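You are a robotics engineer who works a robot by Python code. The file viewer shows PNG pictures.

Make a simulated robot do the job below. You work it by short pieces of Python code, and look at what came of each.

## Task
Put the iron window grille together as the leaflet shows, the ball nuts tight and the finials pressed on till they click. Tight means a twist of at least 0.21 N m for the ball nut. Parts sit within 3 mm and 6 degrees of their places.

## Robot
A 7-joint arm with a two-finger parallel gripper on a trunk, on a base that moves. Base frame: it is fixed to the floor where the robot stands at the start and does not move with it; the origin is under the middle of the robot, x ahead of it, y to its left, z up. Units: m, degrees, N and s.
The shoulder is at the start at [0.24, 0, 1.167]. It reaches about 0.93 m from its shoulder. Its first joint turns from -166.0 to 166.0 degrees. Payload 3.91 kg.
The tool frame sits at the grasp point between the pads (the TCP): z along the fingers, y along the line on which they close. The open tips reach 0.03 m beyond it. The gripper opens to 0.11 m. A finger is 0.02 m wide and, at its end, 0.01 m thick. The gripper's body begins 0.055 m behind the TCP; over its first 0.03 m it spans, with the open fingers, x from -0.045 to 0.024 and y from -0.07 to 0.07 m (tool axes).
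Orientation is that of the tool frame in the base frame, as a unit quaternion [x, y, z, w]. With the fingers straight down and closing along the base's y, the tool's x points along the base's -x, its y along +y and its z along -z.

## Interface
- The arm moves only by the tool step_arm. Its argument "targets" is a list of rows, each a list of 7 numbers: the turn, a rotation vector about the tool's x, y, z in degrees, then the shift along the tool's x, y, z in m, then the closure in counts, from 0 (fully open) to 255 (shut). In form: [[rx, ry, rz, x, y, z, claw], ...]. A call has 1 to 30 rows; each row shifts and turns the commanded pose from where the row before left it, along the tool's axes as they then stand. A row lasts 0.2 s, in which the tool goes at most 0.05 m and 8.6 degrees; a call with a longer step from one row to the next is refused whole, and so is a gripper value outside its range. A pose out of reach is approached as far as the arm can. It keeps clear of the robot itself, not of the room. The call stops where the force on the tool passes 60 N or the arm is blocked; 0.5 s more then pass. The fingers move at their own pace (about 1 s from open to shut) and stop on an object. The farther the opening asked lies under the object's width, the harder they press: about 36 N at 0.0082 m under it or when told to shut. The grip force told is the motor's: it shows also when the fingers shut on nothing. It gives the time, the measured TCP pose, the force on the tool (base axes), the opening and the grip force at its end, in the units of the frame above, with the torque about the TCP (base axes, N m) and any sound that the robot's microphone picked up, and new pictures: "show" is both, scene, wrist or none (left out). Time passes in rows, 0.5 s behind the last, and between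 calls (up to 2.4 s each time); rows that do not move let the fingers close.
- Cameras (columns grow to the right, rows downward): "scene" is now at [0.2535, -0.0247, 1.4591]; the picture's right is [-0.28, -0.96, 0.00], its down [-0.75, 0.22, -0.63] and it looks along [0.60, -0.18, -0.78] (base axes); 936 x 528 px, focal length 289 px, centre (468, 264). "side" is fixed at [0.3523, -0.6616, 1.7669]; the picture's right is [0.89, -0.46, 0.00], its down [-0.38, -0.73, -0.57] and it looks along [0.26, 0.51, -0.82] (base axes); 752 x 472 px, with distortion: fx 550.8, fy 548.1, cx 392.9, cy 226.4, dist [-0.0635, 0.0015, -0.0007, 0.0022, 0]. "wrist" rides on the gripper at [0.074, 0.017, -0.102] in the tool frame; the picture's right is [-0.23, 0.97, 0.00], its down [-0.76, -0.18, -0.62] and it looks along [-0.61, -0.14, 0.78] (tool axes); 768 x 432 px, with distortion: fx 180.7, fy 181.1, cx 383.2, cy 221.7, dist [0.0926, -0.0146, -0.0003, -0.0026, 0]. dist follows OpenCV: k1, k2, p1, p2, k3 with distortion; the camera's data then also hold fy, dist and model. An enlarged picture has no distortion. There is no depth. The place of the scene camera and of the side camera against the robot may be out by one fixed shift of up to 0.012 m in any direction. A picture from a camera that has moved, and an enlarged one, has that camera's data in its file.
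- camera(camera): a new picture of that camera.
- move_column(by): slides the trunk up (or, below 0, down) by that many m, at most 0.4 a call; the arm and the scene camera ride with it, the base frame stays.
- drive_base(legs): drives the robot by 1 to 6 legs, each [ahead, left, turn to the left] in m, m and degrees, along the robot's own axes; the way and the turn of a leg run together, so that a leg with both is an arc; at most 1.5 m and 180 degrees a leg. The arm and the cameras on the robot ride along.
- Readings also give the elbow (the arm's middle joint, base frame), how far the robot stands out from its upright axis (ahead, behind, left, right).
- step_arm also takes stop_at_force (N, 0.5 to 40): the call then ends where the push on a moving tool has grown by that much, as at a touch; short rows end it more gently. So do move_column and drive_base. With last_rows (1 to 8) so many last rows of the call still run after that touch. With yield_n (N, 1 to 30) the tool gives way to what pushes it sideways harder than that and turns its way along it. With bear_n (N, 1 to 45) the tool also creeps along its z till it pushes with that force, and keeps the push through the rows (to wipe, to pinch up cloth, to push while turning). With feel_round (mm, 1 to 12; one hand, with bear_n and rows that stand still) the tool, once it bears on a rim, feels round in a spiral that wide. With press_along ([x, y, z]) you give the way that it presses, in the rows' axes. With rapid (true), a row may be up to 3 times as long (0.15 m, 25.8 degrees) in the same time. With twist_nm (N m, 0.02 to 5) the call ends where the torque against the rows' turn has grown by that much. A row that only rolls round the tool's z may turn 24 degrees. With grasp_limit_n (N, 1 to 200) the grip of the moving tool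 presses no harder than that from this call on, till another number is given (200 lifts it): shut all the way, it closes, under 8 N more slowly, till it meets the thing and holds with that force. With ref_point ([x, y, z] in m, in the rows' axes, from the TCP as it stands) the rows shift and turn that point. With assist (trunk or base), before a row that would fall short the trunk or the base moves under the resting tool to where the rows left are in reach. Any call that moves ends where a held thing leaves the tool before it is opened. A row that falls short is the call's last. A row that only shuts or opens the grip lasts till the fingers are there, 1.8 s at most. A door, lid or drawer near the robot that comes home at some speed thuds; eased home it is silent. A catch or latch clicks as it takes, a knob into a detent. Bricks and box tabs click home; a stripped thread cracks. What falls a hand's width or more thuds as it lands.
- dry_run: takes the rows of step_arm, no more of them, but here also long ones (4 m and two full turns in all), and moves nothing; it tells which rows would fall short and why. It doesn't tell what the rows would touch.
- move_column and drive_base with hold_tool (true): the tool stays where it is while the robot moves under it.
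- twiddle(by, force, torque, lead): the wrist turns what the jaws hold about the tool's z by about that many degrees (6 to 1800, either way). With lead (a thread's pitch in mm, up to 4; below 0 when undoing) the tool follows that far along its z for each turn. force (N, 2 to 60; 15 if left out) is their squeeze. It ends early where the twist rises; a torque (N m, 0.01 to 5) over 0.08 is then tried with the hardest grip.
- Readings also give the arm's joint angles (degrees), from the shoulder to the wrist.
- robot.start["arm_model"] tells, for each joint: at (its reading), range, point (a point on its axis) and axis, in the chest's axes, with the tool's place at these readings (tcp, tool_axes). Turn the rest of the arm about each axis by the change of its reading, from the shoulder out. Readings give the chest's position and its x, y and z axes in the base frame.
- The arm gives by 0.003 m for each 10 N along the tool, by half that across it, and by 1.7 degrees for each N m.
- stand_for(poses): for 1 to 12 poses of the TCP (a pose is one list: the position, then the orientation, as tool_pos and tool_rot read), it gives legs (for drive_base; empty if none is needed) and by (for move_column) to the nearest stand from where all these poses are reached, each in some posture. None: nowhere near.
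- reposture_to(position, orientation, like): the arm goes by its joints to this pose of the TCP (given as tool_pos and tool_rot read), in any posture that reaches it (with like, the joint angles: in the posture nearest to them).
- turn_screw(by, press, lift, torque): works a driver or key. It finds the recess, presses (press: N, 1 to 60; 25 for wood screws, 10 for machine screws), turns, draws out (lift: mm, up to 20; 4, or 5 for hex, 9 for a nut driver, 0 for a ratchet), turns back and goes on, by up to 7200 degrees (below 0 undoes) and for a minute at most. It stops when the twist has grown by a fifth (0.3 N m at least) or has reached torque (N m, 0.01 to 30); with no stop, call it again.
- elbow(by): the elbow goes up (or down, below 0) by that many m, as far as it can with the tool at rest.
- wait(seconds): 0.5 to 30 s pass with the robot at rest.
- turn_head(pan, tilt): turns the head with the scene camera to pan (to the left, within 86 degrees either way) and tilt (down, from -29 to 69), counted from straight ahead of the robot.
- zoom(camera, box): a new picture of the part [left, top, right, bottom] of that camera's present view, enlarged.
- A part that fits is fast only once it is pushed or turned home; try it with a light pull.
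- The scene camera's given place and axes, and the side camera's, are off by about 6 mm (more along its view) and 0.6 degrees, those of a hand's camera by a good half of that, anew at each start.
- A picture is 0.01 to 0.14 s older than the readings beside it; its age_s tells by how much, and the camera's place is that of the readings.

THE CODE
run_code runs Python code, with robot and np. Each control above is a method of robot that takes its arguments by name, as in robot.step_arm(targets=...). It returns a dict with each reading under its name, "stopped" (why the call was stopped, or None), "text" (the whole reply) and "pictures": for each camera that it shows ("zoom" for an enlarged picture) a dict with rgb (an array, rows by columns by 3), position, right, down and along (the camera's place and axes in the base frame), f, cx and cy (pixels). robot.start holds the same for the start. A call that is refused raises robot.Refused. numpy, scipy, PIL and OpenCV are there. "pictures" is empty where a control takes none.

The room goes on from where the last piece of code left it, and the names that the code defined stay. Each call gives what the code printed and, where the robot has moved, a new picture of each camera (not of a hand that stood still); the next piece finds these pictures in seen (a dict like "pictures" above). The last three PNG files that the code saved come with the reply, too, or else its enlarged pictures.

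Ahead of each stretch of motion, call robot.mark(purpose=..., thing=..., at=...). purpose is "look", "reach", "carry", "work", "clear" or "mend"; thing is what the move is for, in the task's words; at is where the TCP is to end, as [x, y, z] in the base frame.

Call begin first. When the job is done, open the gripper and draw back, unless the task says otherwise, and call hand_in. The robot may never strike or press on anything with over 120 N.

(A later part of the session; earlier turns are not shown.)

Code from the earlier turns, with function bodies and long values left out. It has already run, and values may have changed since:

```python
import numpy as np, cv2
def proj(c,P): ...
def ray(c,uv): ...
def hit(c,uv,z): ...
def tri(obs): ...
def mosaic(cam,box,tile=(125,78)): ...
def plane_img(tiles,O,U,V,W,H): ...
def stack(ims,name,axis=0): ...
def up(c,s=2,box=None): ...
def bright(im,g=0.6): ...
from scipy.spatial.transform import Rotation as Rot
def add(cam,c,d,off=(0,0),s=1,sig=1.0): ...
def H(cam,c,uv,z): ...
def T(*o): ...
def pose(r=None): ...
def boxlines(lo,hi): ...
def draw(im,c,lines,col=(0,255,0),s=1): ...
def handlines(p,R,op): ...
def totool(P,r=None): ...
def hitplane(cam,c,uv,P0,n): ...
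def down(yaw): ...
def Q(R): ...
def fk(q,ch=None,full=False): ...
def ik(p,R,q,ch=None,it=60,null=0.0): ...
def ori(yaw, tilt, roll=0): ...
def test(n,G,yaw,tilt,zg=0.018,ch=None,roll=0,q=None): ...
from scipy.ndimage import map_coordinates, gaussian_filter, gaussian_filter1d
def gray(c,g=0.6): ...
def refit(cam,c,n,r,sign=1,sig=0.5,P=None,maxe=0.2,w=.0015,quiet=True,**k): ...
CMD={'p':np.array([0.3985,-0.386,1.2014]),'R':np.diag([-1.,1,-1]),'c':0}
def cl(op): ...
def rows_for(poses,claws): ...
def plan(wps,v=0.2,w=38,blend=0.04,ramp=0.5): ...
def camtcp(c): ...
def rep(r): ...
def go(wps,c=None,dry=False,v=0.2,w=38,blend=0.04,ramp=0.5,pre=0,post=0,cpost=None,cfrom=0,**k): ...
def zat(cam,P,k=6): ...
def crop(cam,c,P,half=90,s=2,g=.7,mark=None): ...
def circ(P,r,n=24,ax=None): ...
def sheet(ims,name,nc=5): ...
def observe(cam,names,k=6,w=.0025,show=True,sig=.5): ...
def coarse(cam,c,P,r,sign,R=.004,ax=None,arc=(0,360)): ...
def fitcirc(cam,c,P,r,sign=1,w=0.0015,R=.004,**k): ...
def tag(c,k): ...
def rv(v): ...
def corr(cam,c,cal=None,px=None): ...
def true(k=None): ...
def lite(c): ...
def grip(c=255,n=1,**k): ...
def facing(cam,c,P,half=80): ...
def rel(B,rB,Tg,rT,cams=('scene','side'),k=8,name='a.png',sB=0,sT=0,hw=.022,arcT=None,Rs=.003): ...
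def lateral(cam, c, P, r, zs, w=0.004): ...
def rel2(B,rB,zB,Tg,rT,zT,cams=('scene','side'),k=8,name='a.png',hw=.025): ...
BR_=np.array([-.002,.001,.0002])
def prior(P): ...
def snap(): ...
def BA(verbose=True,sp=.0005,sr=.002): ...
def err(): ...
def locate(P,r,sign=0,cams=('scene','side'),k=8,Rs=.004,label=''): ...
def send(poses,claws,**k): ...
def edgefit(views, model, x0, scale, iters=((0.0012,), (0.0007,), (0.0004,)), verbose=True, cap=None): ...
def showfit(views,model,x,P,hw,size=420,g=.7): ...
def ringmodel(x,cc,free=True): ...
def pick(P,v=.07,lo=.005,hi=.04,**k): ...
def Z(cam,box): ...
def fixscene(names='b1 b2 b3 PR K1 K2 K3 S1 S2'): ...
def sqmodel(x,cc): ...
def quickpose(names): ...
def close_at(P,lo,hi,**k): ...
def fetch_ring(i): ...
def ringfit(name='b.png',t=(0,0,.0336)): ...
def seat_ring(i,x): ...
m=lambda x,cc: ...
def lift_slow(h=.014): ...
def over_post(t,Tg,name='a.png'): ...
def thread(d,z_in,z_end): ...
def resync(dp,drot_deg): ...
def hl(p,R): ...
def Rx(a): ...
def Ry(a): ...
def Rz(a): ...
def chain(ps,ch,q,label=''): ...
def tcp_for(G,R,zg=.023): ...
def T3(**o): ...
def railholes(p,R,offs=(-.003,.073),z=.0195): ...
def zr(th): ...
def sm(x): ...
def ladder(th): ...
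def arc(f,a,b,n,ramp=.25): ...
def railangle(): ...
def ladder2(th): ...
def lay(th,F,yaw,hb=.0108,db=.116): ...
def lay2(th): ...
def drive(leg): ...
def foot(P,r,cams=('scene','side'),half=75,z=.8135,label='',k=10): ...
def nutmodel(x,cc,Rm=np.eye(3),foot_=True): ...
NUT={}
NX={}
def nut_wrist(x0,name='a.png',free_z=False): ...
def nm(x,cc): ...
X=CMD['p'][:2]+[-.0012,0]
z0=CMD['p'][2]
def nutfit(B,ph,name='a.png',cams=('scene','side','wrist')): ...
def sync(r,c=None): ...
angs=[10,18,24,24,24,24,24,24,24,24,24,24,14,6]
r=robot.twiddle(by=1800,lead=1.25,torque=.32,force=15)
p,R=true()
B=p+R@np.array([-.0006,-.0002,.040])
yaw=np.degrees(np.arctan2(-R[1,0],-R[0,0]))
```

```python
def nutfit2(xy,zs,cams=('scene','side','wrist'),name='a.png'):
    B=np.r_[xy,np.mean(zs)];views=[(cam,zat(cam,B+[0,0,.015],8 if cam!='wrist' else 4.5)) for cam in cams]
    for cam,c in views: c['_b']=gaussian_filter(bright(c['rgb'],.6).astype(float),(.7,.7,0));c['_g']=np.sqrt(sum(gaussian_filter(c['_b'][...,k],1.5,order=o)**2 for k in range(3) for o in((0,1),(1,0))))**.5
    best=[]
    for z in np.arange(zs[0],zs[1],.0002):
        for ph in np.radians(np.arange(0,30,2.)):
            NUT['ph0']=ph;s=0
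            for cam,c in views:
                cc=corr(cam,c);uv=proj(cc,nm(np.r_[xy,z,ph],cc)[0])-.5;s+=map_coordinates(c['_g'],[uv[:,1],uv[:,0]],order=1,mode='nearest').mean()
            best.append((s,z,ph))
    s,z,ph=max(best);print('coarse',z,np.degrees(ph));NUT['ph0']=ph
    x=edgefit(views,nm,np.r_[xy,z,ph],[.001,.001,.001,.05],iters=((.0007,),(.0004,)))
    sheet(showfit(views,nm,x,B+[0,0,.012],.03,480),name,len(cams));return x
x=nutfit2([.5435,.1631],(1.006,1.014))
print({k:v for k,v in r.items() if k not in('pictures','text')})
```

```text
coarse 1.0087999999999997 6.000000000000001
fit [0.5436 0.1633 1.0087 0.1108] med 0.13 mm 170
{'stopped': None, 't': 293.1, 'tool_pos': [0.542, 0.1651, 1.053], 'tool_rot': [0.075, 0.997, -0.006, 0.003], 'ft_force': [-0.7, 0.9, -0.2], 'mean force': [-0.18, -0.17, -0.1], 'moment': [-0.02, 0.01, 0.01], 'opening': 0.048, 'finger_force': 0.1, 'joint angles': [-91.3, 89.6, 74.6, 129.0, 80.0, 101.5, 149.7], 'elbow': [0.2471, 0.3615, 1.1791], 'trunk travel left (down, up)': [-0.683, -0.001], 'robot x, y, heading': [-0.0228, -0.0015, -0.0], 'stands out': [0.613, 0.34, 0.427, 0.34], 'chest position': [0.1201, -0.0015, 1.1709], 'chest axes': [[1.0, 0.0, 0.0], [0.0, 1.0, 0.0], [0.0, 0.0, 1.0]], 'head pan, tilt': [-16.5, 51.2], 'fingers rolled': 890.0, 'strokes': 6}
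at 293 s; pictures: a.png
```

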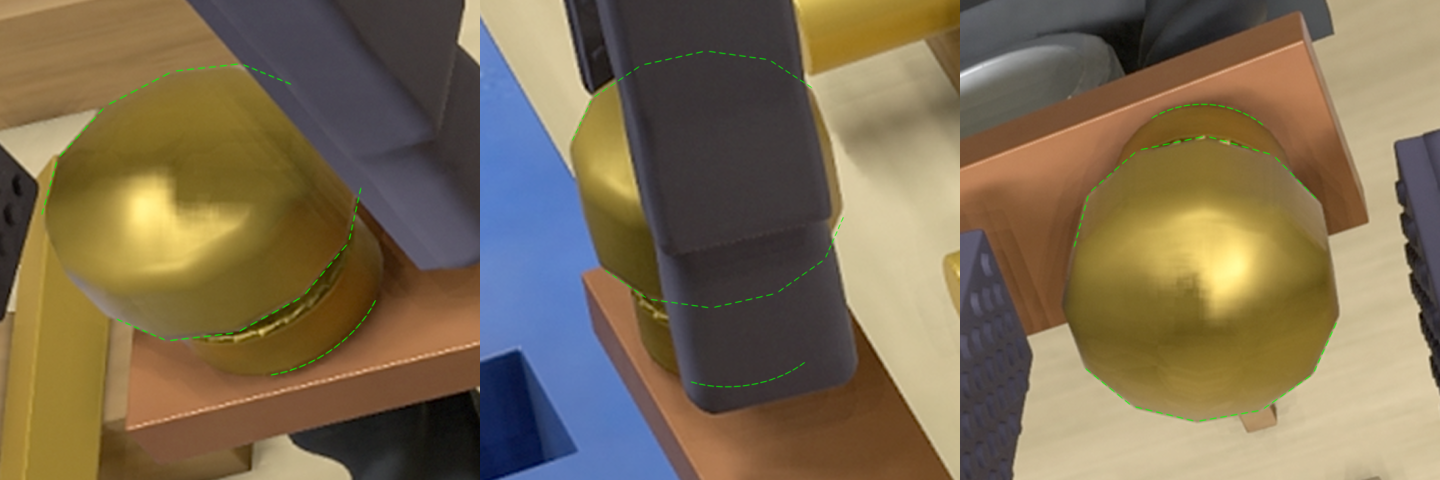

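```python
r=robot.twiddle(by=900,lead=1.25,torque=.32,force=15)
print(r['text']);sync(r,cl(r['opening']))
snap();quickpose('t2 t4 t6')
x=nutfit2([.5435,.1631],(1.005,1.010))
```

```text
t: 354.2
tool_pos: [0.5429, 0.1643, 1.0734]
tool_rot: [1.0, 0.023, 0.002, 0.004]
ft_force: [-0.2, -0.5, 0.4]
mean force: [0.2, 0.17, 0.46]
moment: [0.02, 0.0, -0.03]
opening: 0.0
finger_force: 4.0
joint angles: [-93.1, 99.0, 75.3, 128.1, 73.5, 95.3, -39.8]
elbow: [0.2346, 0.3529, 1.2309]
trunk travel left (down, up): [-0.685, -0.002]
robot x, y, heading: [-0.0228, -0.0015, -0.0]
stands out: [0.662, 0.34, 0.428, 0.34]
chest position: [0.1204, -0.0011, 1.1683]
chest axes: [[1.0, 0.0, 0.0], [0.0, 1.0, 0.0], [0.0, 0.0, 1.0]]
head pan, tilt: [-16.5, 51.2]
fingers rolled: 540.0
strokes: 4
stopped: the grip shut on nothing
t 354.2 stop the grip shut on nothing | pos [0.5429 0.1643 1.0734] -cmd mm [-2.   1.   0.2] rot [0. 0. 0.] F [-0.2, -0.5, 0.4] M [0.02, 0.0, -0.03] op 0.0 4.0 q [-93.1, 99.0, 75.3, 128.1, 73.5, 95.3, -39.8] chest [0.1204, -0.0011, 1.1683]
   > mean force: [0.2, 0.17, 0.46]
   > fingers rolled: 540.0
   > strokes: 4
   > stopped: the grip shut on nothing
hand err mm [-1.8 -0.3  0.7] [0.   0.08 0.05] prior [-0.6  0.   0.2] ['t2', 't4', 't6'] 0.6
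coarse 1.0079999999999996 26.0
fit [0.5435 0.1633 1.0079 0.4613] med 0.10 mm 166
at 354 s; pictures: scene, wrist, side, a.png
```

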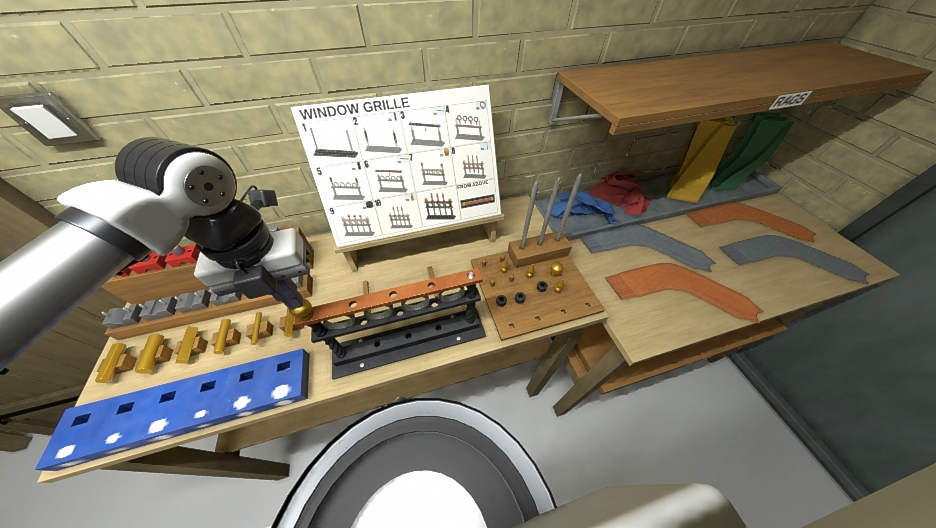

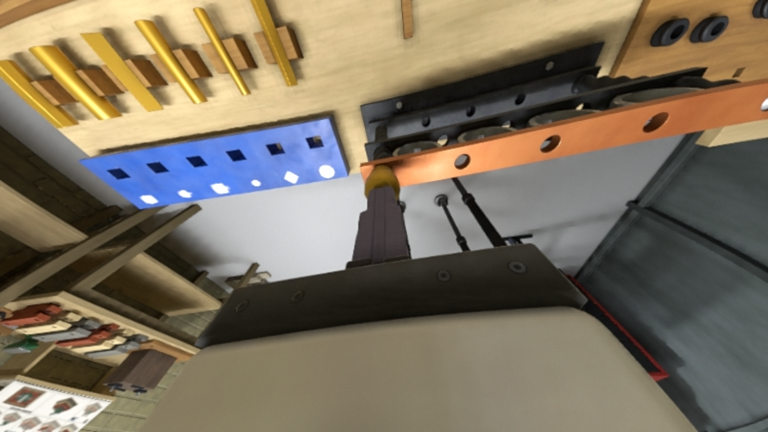

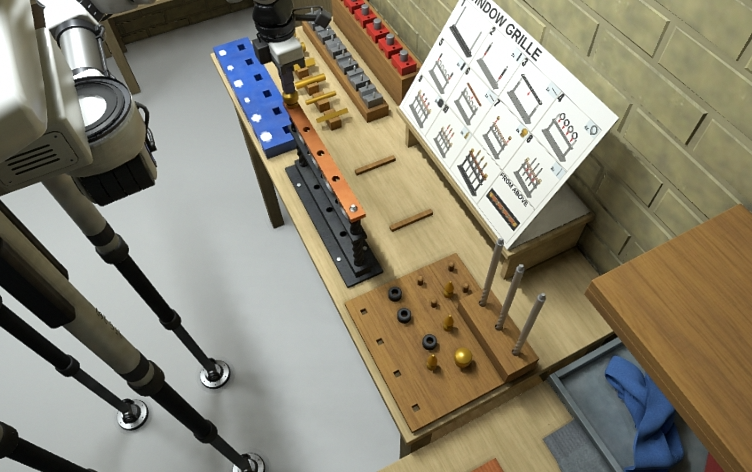

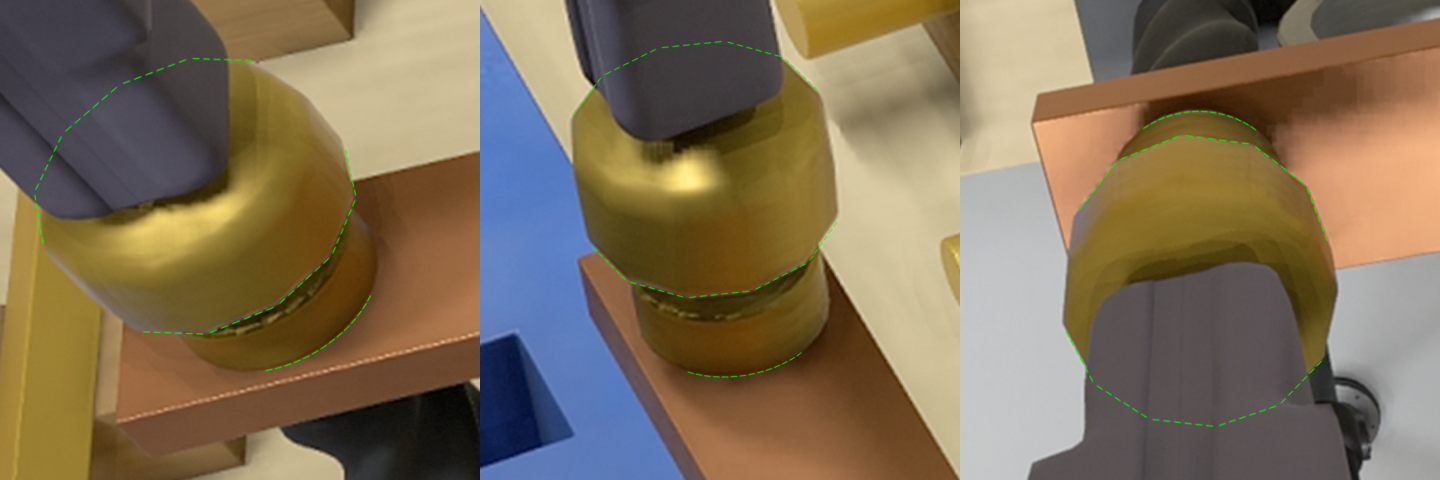

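```python
P=np.array([.5435,.1632,1.0435]);Yw=221.4
robot.mark(purpose='mend',thing='first ball nut',at=P.tolist())
e=err();G=P-e
r=go([(CMD['p']+[0,0,.001],ori(Yw,0)),G],c=cl(.044),v=.04,w=38,ramp=.2,blend=.0005,grasp_limit_n=200)
snap();quickpose('t2 t4 t6');p,R=true();print(p,err())
x=nutfit2([.5435,.1632],(1.0065,1.009));print('nut in tool',(R.T@(x[:3]-p)*1000).round(1))
```

```text
t 356.6 stop None | pos [0.5414 0.1657 1.0436] -cmd mm [-3.9  2.2  0.8] rot [ 0.04 -0.11  0.18] F [0.5, -0.7, -0.3] M [-0.01, 0.02, -0.01] op 0.0445 0.1 q [-93.9, 102.5, 81.9, 129.5, 75.2, 88.1, -77.7] chest [0.1204, -0.0011, 1.1683]
   > joints allow a turn about the tool's z of: [250.0, -90.0]
hand err mm [-2.2  0.1  0.4] [-0.03 -0.05  0.16] prior [-1.4  0.4 -0.2] ['t2'] 0.3
[0.5432 0.1637 1.0432] [-0.0022  0.0001  0.0004]
coarse 1.0080999999999998 28.0
fit [0.5433 0.1632 1.0081 0.4703] med 0.11 mm 174
nut in tool [-0.3  0.4 35.1]
at 357 s; pictures: scene, wrist, side, a.png
```

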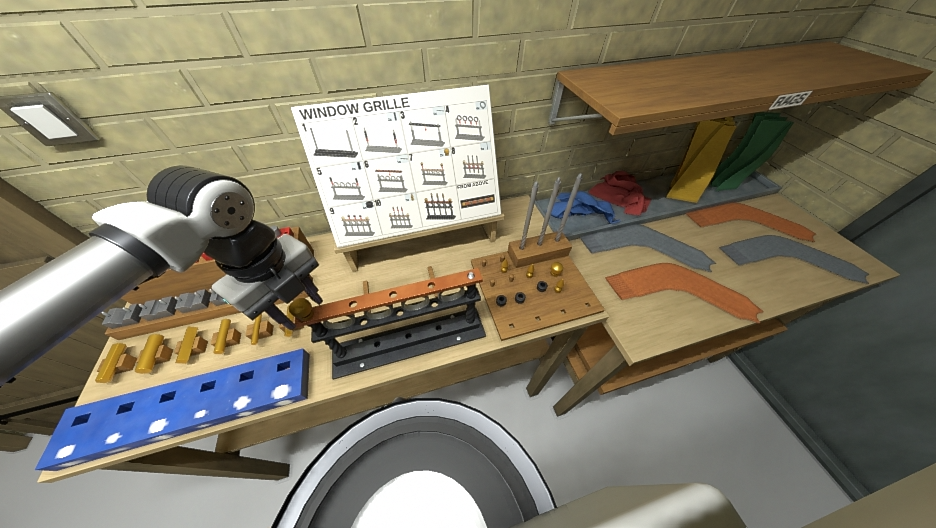

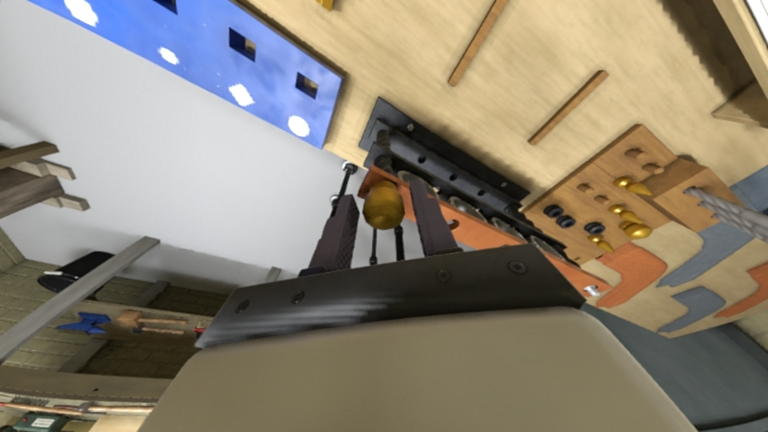

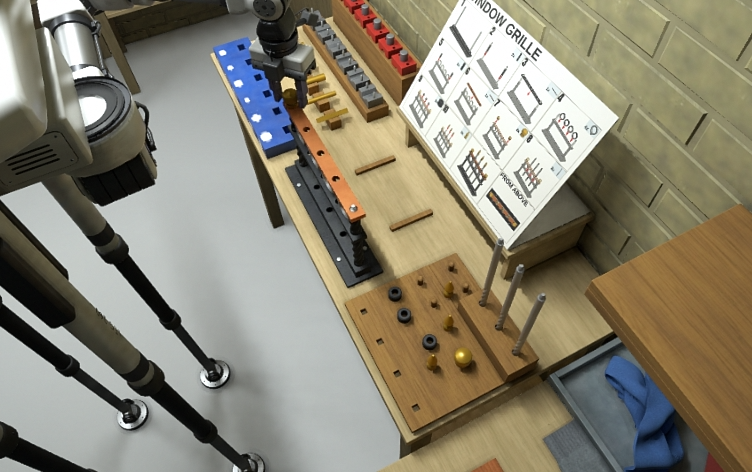

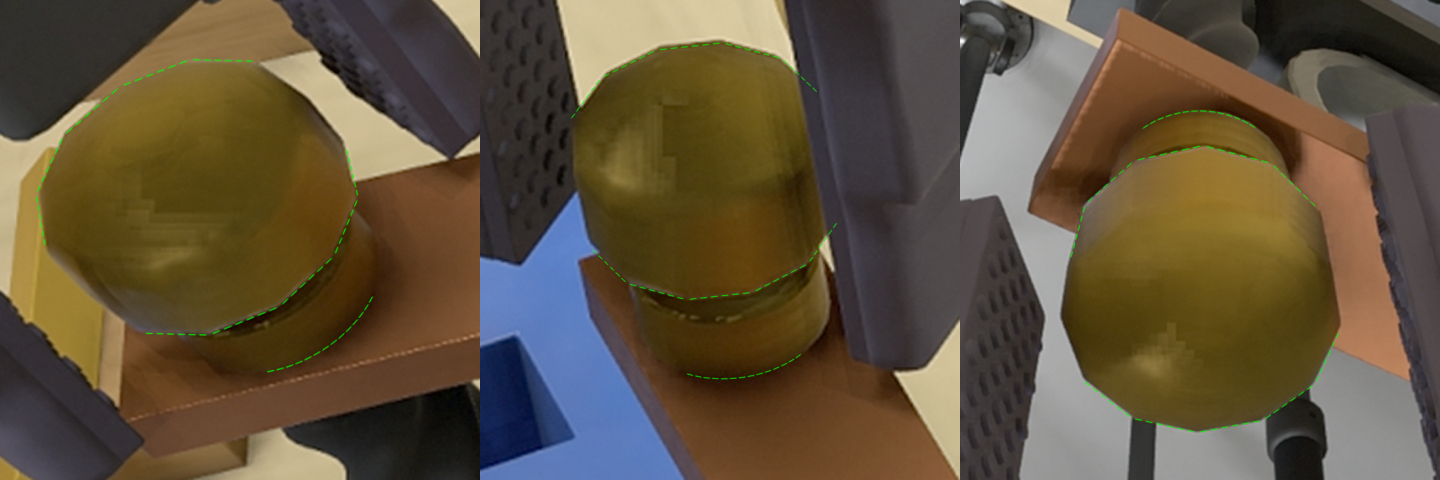

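```python
robot.mark(purpose='work',thing='first ball nut',at=[.5435,.1632,1.043])
r=grip(255);assert .028<r['opening']<.033
def yaw_of(R): return np.degrees(np.arctan2(-R[1,0],-R[0,0]))
def screw(n,a,tw):
    R0_=pose()[1]
    r=robot.step_arm(targets=[[0,0,a,0,0,a/360*.00125,255]]*n,twist_nm=tw)
    d=Rot.from_matrix(R0_.T@pose(r)[1]).as_rotvec(degrees=True)[2]%360
    if not r['stopped']: d=n*a
    CMD['R']=CMD['R']@Rot.from_euler('z',d,degrees=True).as_matrix();CMD['p']=CMD['p']-[0,0,d/360*.00125]
    print('turned',d);rep(r);return r
r=screw(30,4,.26)
snap();quickpose('t2 t4 t6');x=nutfit2([.5435,.1632],(1.0060,1.009))
```

```text
t 357.4 stop None | pos [0.5417 0.1653 1.0436] -cmd mm [-3.6  1.8  0.8] rot [-0.07 -0.15  0.18] F [0.6, -0.6, -0.4] M [0.02, 0.03, -0.04] op 0.0306 36.5 q [-93.9, 102.5, 81.9, 129.5, 75.2, 88.1, -77.7] chest [0.1205, -0.0012, 1.1683]
   > mean force: [0.12, -0.16, -0.18]
   > joints allow a turn about the tool's z of: [250.0, -90.0]
turned 3.0441521109738865
t 358.3 stop stopped in row 3: the torque grew by the amount asked; the commanded pose is now the measured one | pos [0.5418 0.1653 1.0436] -cmd mm [-3.5  1.8  0.8] rot [-0.22  0.29  0.18] F [-0.7, 1.0, -0.7] M [-0.15, -0.09, -0.21] op 0.0306 35.9 q [-93.7, 102.3, 81.9, 129.3, 75.1, 88.4, -75.0] chest [0.1204, -0.0011, 1.1683]
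   > joints allow a turn about the tool's z of: [250.0, -80.0]
   > stopped in row 3: the torque grew by the amount asked; the commanded pose is now the measured one
hand err mm [-1.4 -0.1  0.5] [-0.18  0.28  0.25] prior [-1.2  0.   0.6] ['t2', 't4', 't6'] 0.3
coarse 1.0079999999999998 24.000000000000004
fit [0.5434 0.1632 1.0079 0.409 ] med 0.10 mm 188
at 358 s; pictures: scene, wrist, side, a.png
```

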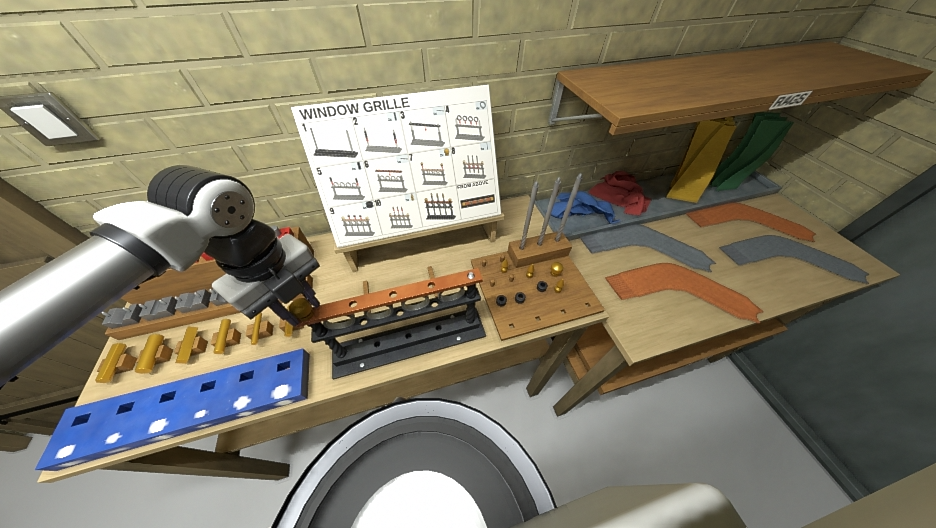

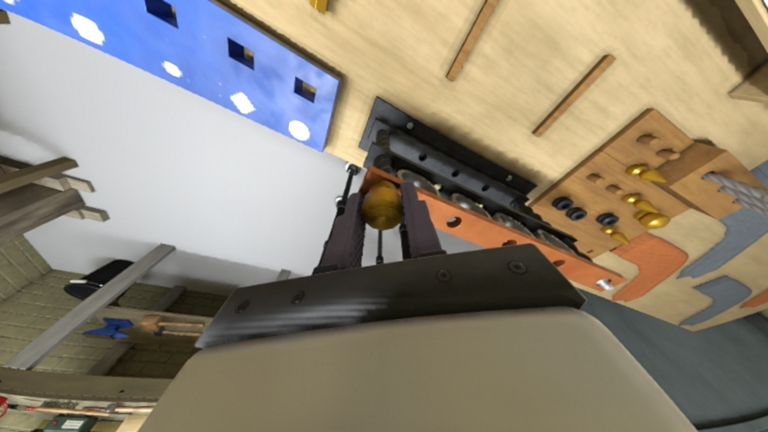

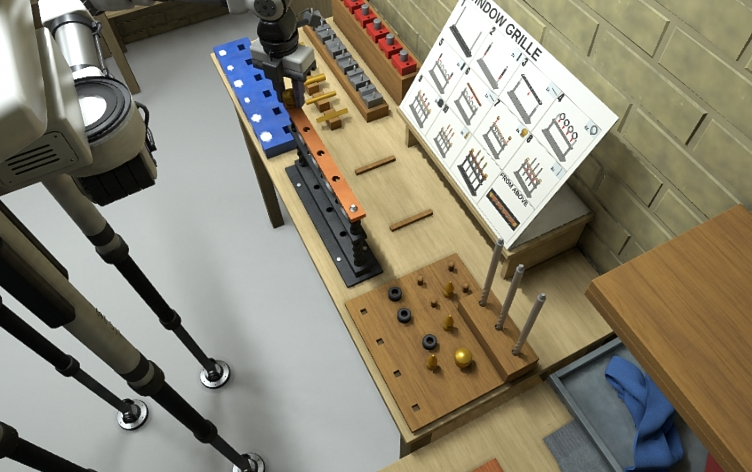

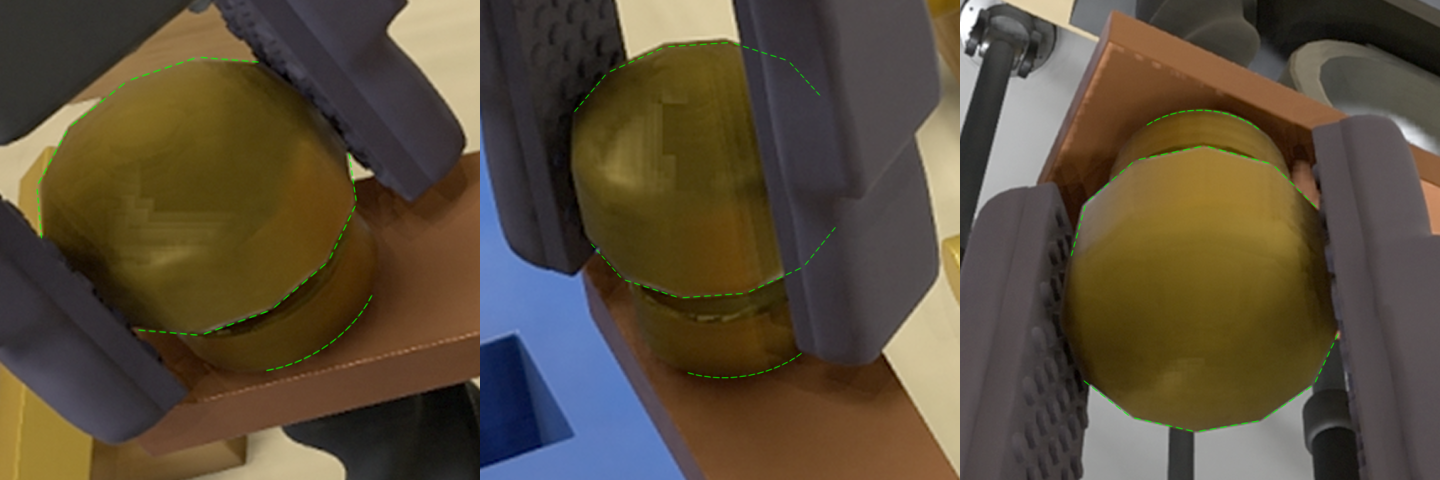

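```python
def nudge(a,n=2):
    R0_=pose()[1]
    r=robot.step_arm(targets=[[0,0,a/n,0,0,0,255]]*n)
    CMD['R']=CMD['R']@Rot.from_euler('z',a,degrees=True).as_matrix()
    print('hand turned',Rot.from_matrix(R0_.T@pose(r)[1]).as_rotvec(degrees=True).round(2));rep(r);return r
r=nudge(2)
snap();quickpose('t2 t4 t6');x=nutfit2([.5435,.1632],(1.0075,1.0085));print(np.degrees(x[3]))
```

```text
hand turned [-0.07 -0.15  0.72]
t 359.5 stop None | pos [0.5418 0.1653 1.0436] -cmd mm [-3.5  1.8  0.8] rot [-0.36  0.36  1.46] F [-1.6, -0.4, -3.9] M [0.07, 0.05, 0.21] op 0.0306 35.4 q [-93.7, 102.3, 81.8, 129.3, 75.0, 88.6, -73.9] chest [0.1209, -0.001, 1.1681]
   > joints allow a turn about the tool's z of: [250.0, -80.0]
hand err mm [-1.7 -0.3  0.2] [-0.27  0.34  1.31] prior [-1.2 -0.3  0.7] ['t2', 't4', 't6'] 0.4
coarse 1.0081 24.000000000000004
fit [0.5433 0.1632 1.0081 0.3941] med 0.10 mm 190
22.581847778962175
at 359 s; pictures: scene, wrist, side, a.png
```

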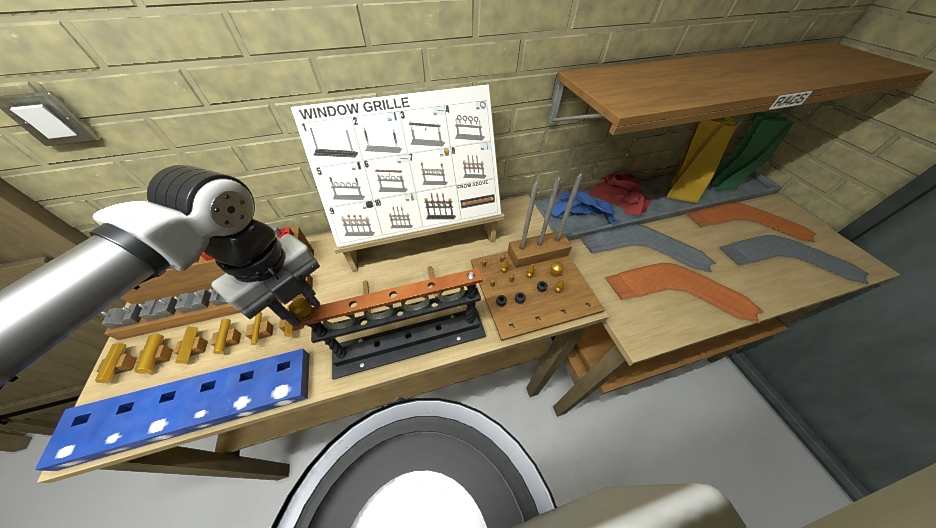

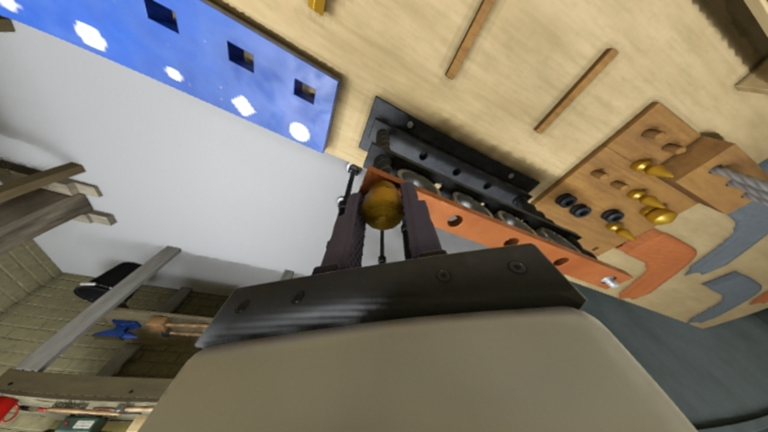

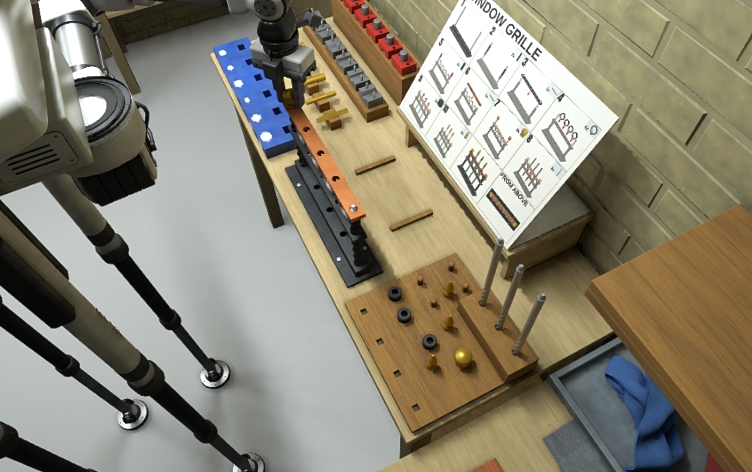

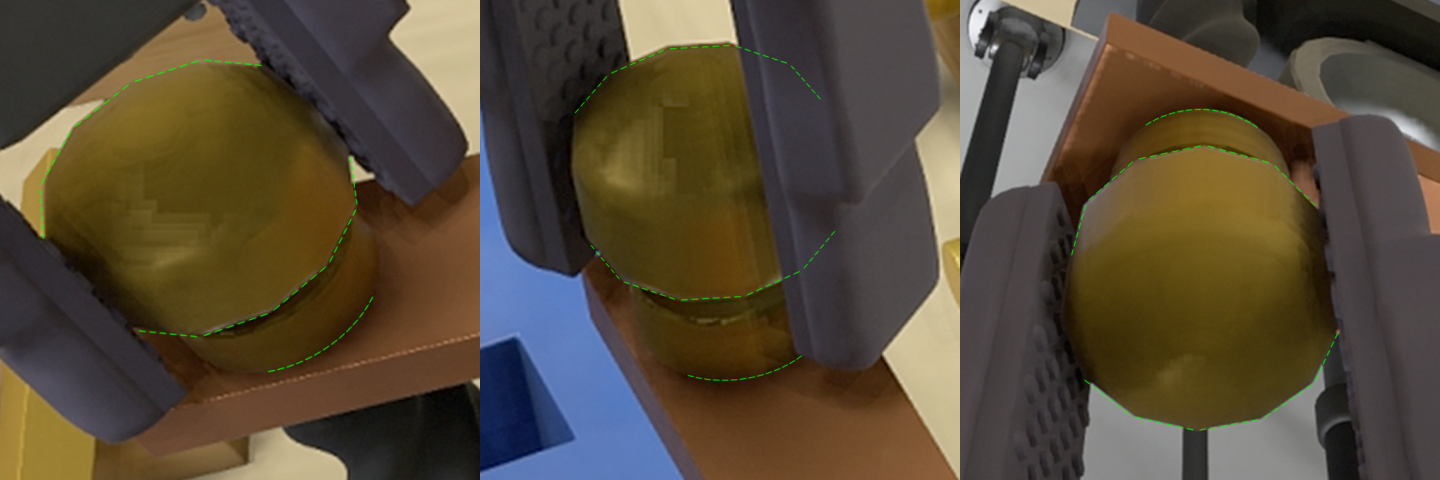

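```python
r=nudge(5,4)
snap();quickpose('t2 t4 t6');x=nutfit2([.5435,.1632],(1.0075,1.0085));print(np.degrees(x[3]))
```

```text
hand turned [ 0.17 -0.07  5.07]
t 360.6 stop None | pos [0.5423 0.1655 1.0438] -cmd mm [-3.  2.  1.] rot [-0.27  0.52  1.38] F [-2.3, -0.2, -9.1] M [-0.01, 0.04, 0.34] op 0.0311 36.1 q [-93.6, 101.8, 81.6, 129.1, 75.1, 89.2, -69.0] chest [0.1209, -0.001, 1.1682]
   > joints allow a turn about the tool's z of: [240.0, -90.0]
hand err mm [-1.1 -0.   0.9] [-0.31  0.51  1.37] prior [-0.5 -0.   0.6] ['t2', 't4', 't6'] 0.4
coarse 1.0079 18.0
fit [0.5435 0.1632 1.0079 0.3447] med 0.09 mm 194
19.74927746200387
at 361 s; pictures: scene, wrist, side, a.png
```

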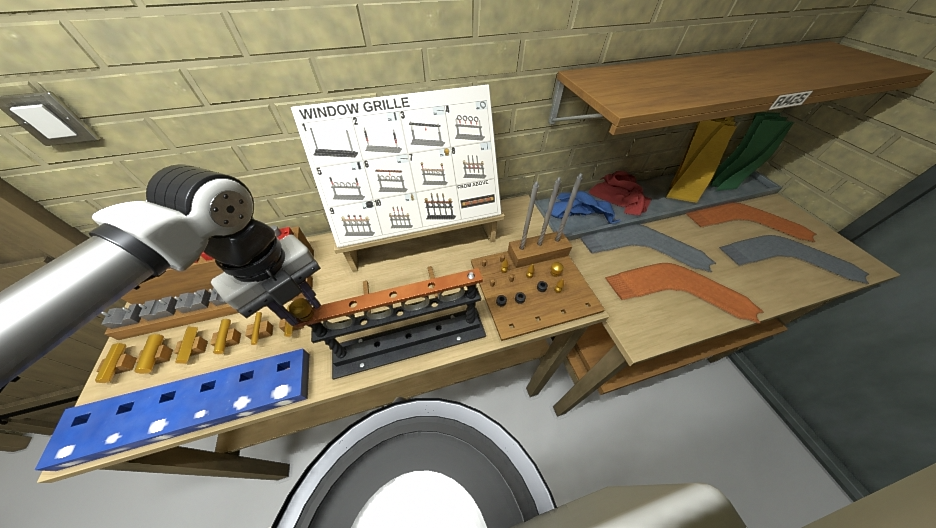

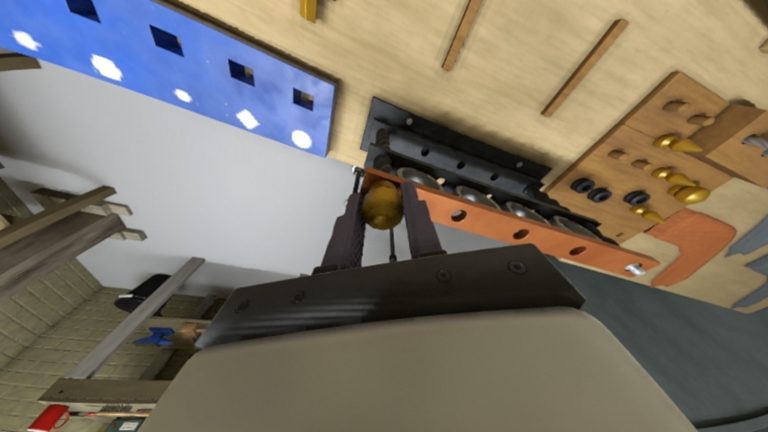

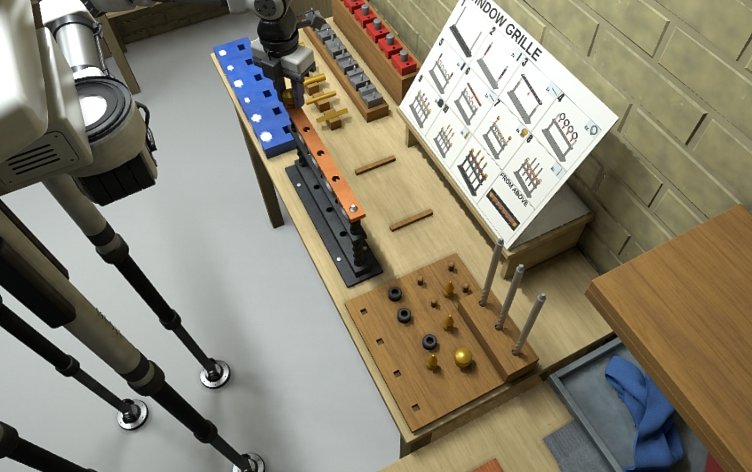

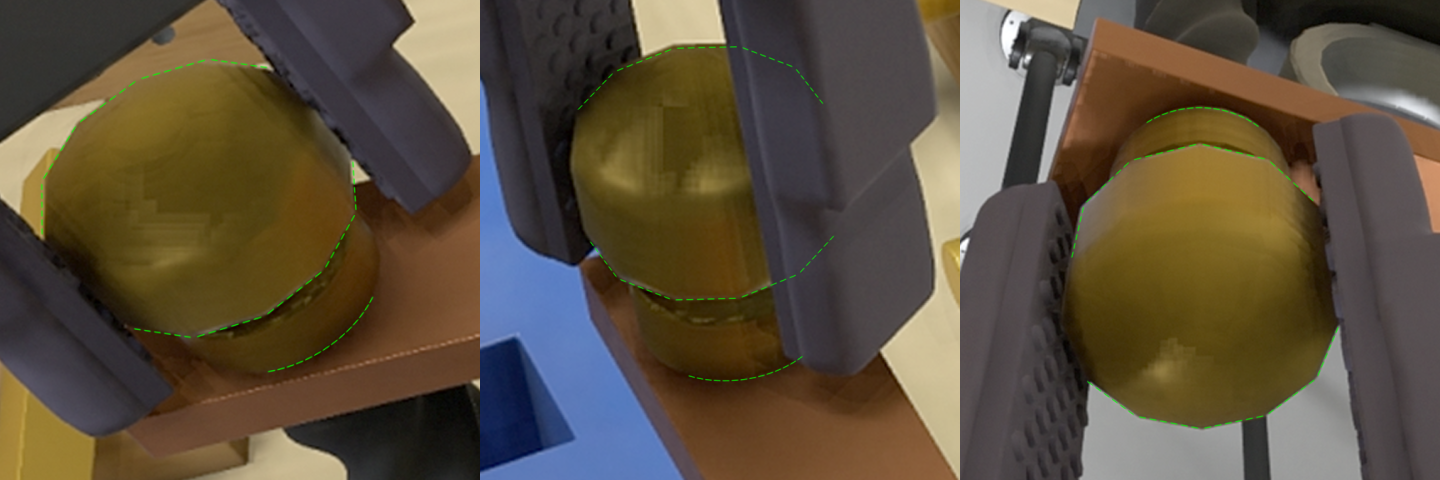

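```python
robot.mark(purpose='clear',thing='first ball nut',at=[.5435,.1632,1.095])
r=grip(cl(.044))
p,R=pose(r);CMD['p']=p-BR_;print('cmd',CMD['p'],Rot.from_matrix(R@CMD['R'].T).as_rotvec(degrees=True));CMD['R']=R
P=np.array([.6216,-.3945,.850])
robot.mark(purpose='reach',thing='second ball nut',at=P.tolist())
W=[((CMD['p'][0],CMD['p'][1],1.10),CMD['R']),((.56,-.17,1.095),ori(140,0)),((.6216,-.3945,.96),ori(109.5,0)),((.6216,-.3945,.875),ori(109.5,0))]
go(W,v=[.1,.22,.2,.1],w=42,blend=[.015,.06,.04],dry=True)
r=go(W,v=[.1,.22,.2,.1],w=42,blend=[.015,.06,.04])
snap();quickpose('K1 K2 K3');p,R=true();print(p,err())
x=nut_wrist(np.r_[NX['N1'][:4]]);print(x,'nut in tool',(R.T@(x[:3]-p)*1000).round(1))
```

```text
t 361.7 stop None | pos [0.5425 0.1655 1.0439] -cmd mm [-2.8  2.   1.1] rot [-0.27  0.52  1.27] F [-0.5, 0.5, 0.0] M [0.01, -0.01, -0.03] op 0.0434 0.0 q [-93.5, 101.8, 81.7, 129.0, 75.1, 89.2, -68.9] chest [0.1204, -0.0011, 1.1683]
   > mean force: [-0.11, -0.1, -0.66]
   > joints allow a turn about the tool's z of: [240.0, -90.0]
cmd [0.5445 0.1645 1.0437] [-0.2651  0.5205  1.2745]
25 every row is in reach
t 367.5 stop None | pos [ 0.6158 -0.3934  0.8774] -cmd mm [-5.8  1.1  2.4] rot [-0.04 -0.25 -0.12] F [-0.3, 0.4, -0.1] M [0.0, 0.03, 0.03] op 0.0434 0.0 q [1.2, 90.2, 103.0, 88.9, 89.7, 76.9, -19.4] chest [0.1196, -0.0025, 1.1689]
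   > joints allow a turn about the tool's z of: [190.0, -150.0]
hand err mm [-4.8 -1.   1.8] [-0.06 -0.21 -0.11] prior [-4.4 -0.6  2.1] ['K3'] 0.2
[ 0.6168 -0.3955  0.8768] [-0.0048 -0.001   0.0018]
fit [ 0.6216 -0.3943  0.6064] med 0.10 mm 77
[ 0.6216 -0.3943  0.8141  0.6064] nut in tool [ 0.3 -4.7 62.7]
at 368 s; pictures: scene, wrist, side, a.png
```

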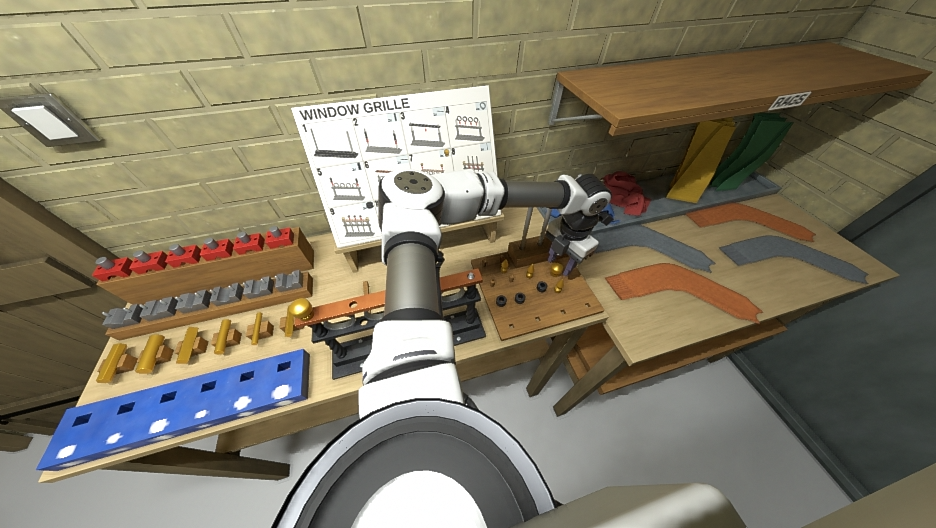

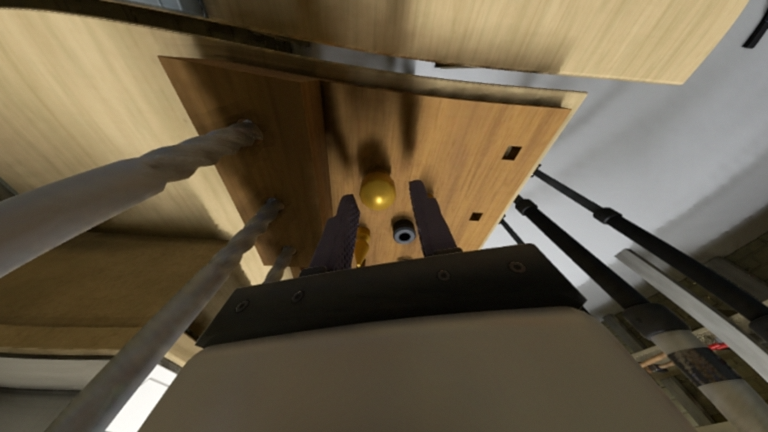

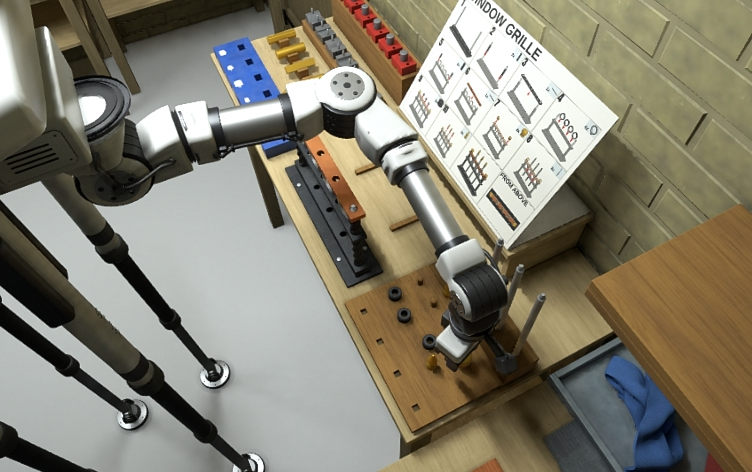

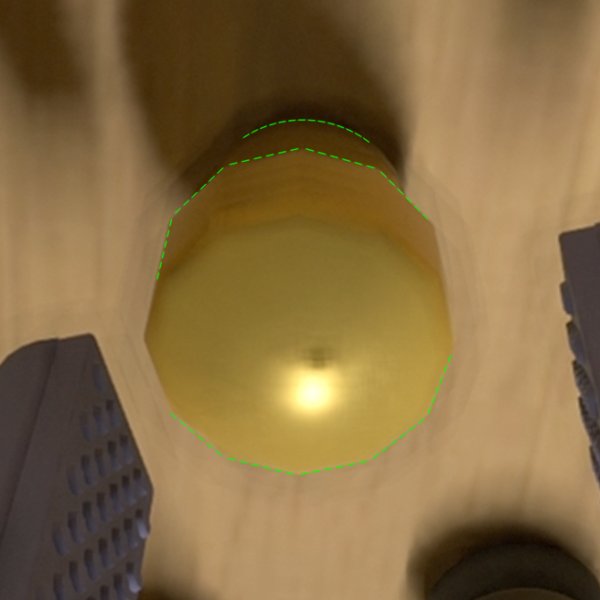

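```python
e=err();P=np.array([.6216,-.3943,.850]);G=P-e
dp=np.array([-.0035,-.0008,.0013]);resync(dp,[0,-.15,-.1]);G=G+dp
r=go([((G[0],G[1],CMD['p'][2]-.005),ori(109.6,0)),G],v=.05,ramp=.2,blend=.003)
snap();quickpose('K1 K2 K3');p,R=true();print(p,err())
x=nut_wrist(np.r_[.6216,-.3943,.8141,.6064]);print(x,'nut in tool',(R.T@(x[:3]-p)*1000).round(1))
```

```text
t 368.7 stop None | pos [ 0.6208 -0.3942  0.8503] -cmd mm [-2.1 -0.1  0.8] rot [-0.04 -0.25 -0.22] F [0.2, -0.4, 0.9] M [0.01, -0.01, -0.03] op 0.0434 0.1 q [1.7, 88.1, 104.8, 86.9, 91.3, 75.0, -18.4] chest [0.1197, -0.0025, 1.1689]
   > joints allow a turn about the tool's z of: [190.0, -150.0]
hand err mm [-0.6 -0.7  0.7] [-0.03 -0.23 -0.25] prior [-0.1 -0.9  0.3] ['K3'] 0.2
[ 0.6223 -0.3948  0.8501] [-0.0006 -0.0007  0.0007]
fit [ 0.6216 -0.3944  0.6134] med 0.09 mm 77
[ 0.6216 -0.3944  0.8141  0.6134] nut in tool [-0.7  0.7 36. ]
at 369 s; pictures: scene, wrist, side, a.png
```

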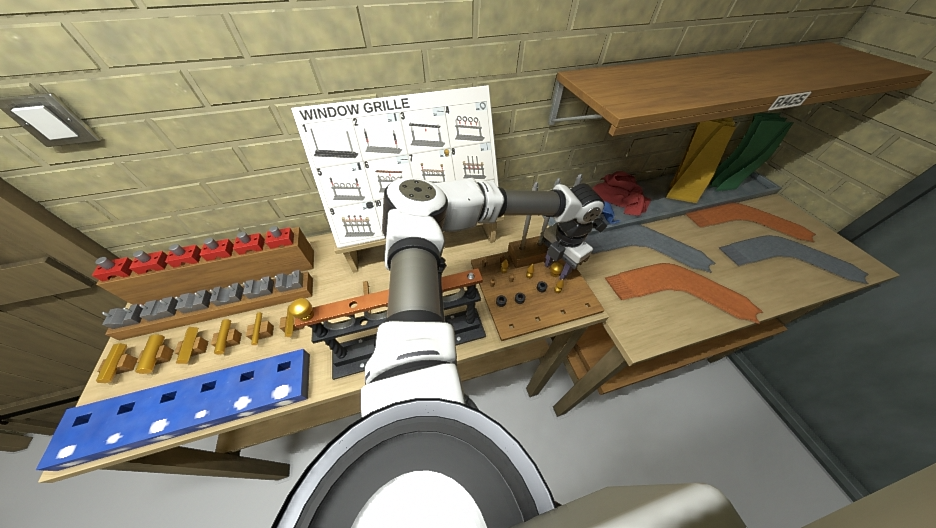

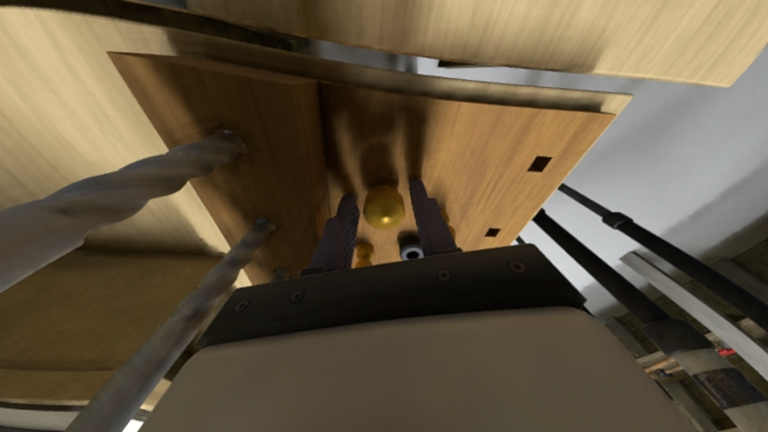

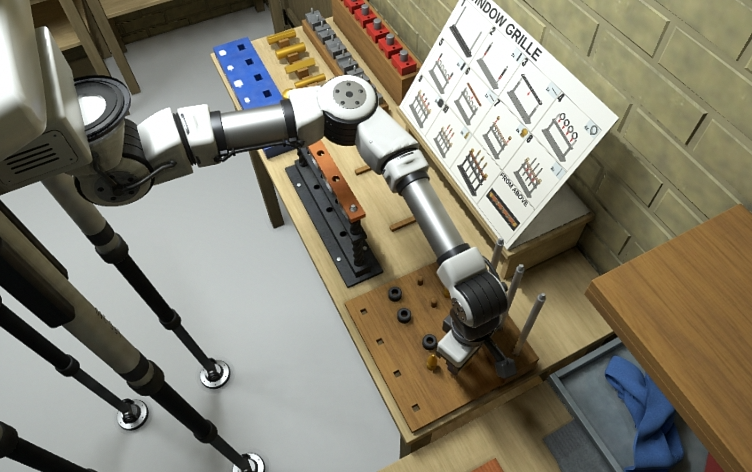

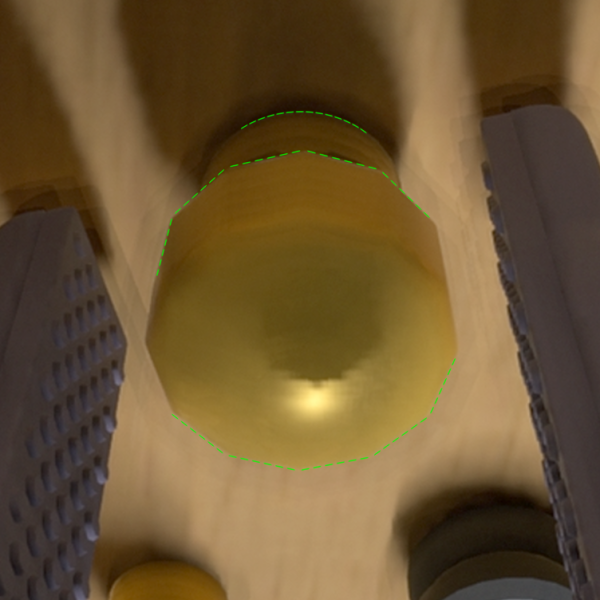

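```python
close_at([.6216,-.3944,.850],.028,.033)
robot.mark(purpose='carry',thing='second ball nut',at=[.5435,-.1285,1.049])
r=go([CMD['p']+[0,0,.04]],v=.03,ramp=.2,stop_at_force=10)
snap();quickpose('K1 K2 K3');p,R=true()
x=nut_wrist(np.r_[p[:2],p[2]-.036,.61]);nin=R.T@(x[:3]-p);print('nut in tool',(nin*1000).round(1),x)
Yw=255
W=[((.58,-.37,1.0),ori(125,0)),((.55,-.24,1.085),ori(185,0)),((.5435,-.1285,1.085),ori(Yw-12,0)),((.5435,-.1285,1.0585),ori(Yw,0))]
go(W,v=[.12,.16,.16,.06],w=42,blend=[.06,.06,.02],ramp=.7,dry=True)
print(ik(np.array(W[-1][0]),W[-1][1],[-30,100,90,125,75,85,-140],np.array(r['chest position'])))
```

```text
correction mm [-0.7  0.4 -0.1]
t 369.7 stop None | pos [ 0.6211 -0.3926  0.85  ] -cmd mm [-1.1  1.1  0.7] rot [-0.04 -0.25 -0.22] F [0.0, -0.4, -0.1] M [0.01, -0.03, 0.01] op 0.0307 35.2 q [1.6, 88.2, 104.8, 87.1, 91.3, 75.0, -18.4] chest [0.1196, -0.0025, 1.1689]
   > joints allow a turn about the tool's z of: [190.0, -150.0]
t 371.9 stop None | pos [ 0.6186 -0.3928  0.8893] -cmd mm [-3.6  0.9 -0. ] rot [-0.04 -0.25 -0.22] F [1.0, -0.1, -1.7] M [-0.01, 0.01, -0.01] op 0.0307 36.5 q [0.8, 91.2, 102.3, 88.9, 88.7, 77.7, -18.8] chest [0.1197, -0.0025, 1.1689]
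   > joints allow a turn about the tool's z of: [190.0, -150.0]
hand err mm [-1.2 -0.5 -0.3] [-0.03 -0.21 -0.22] prior [-1.1 -0.2 -0.1] ['K3'] 0.2
fit [ 0.6211 -0.3941  0.6258] med 0.06 mm 64
nut in tool [-0.1 -0.1 36. ] [ 0.6211 -0.3941  0.853   0.6258]
25 every row is in reach
(array([ -47.5672,  107.3317,   80.715 ,  131.5034,   70.9561,   85.2873, -159.5658]), np.float64(5.4072235045902865e-06))
at 372 s; pictures: scene, wrist, side, a.png
```

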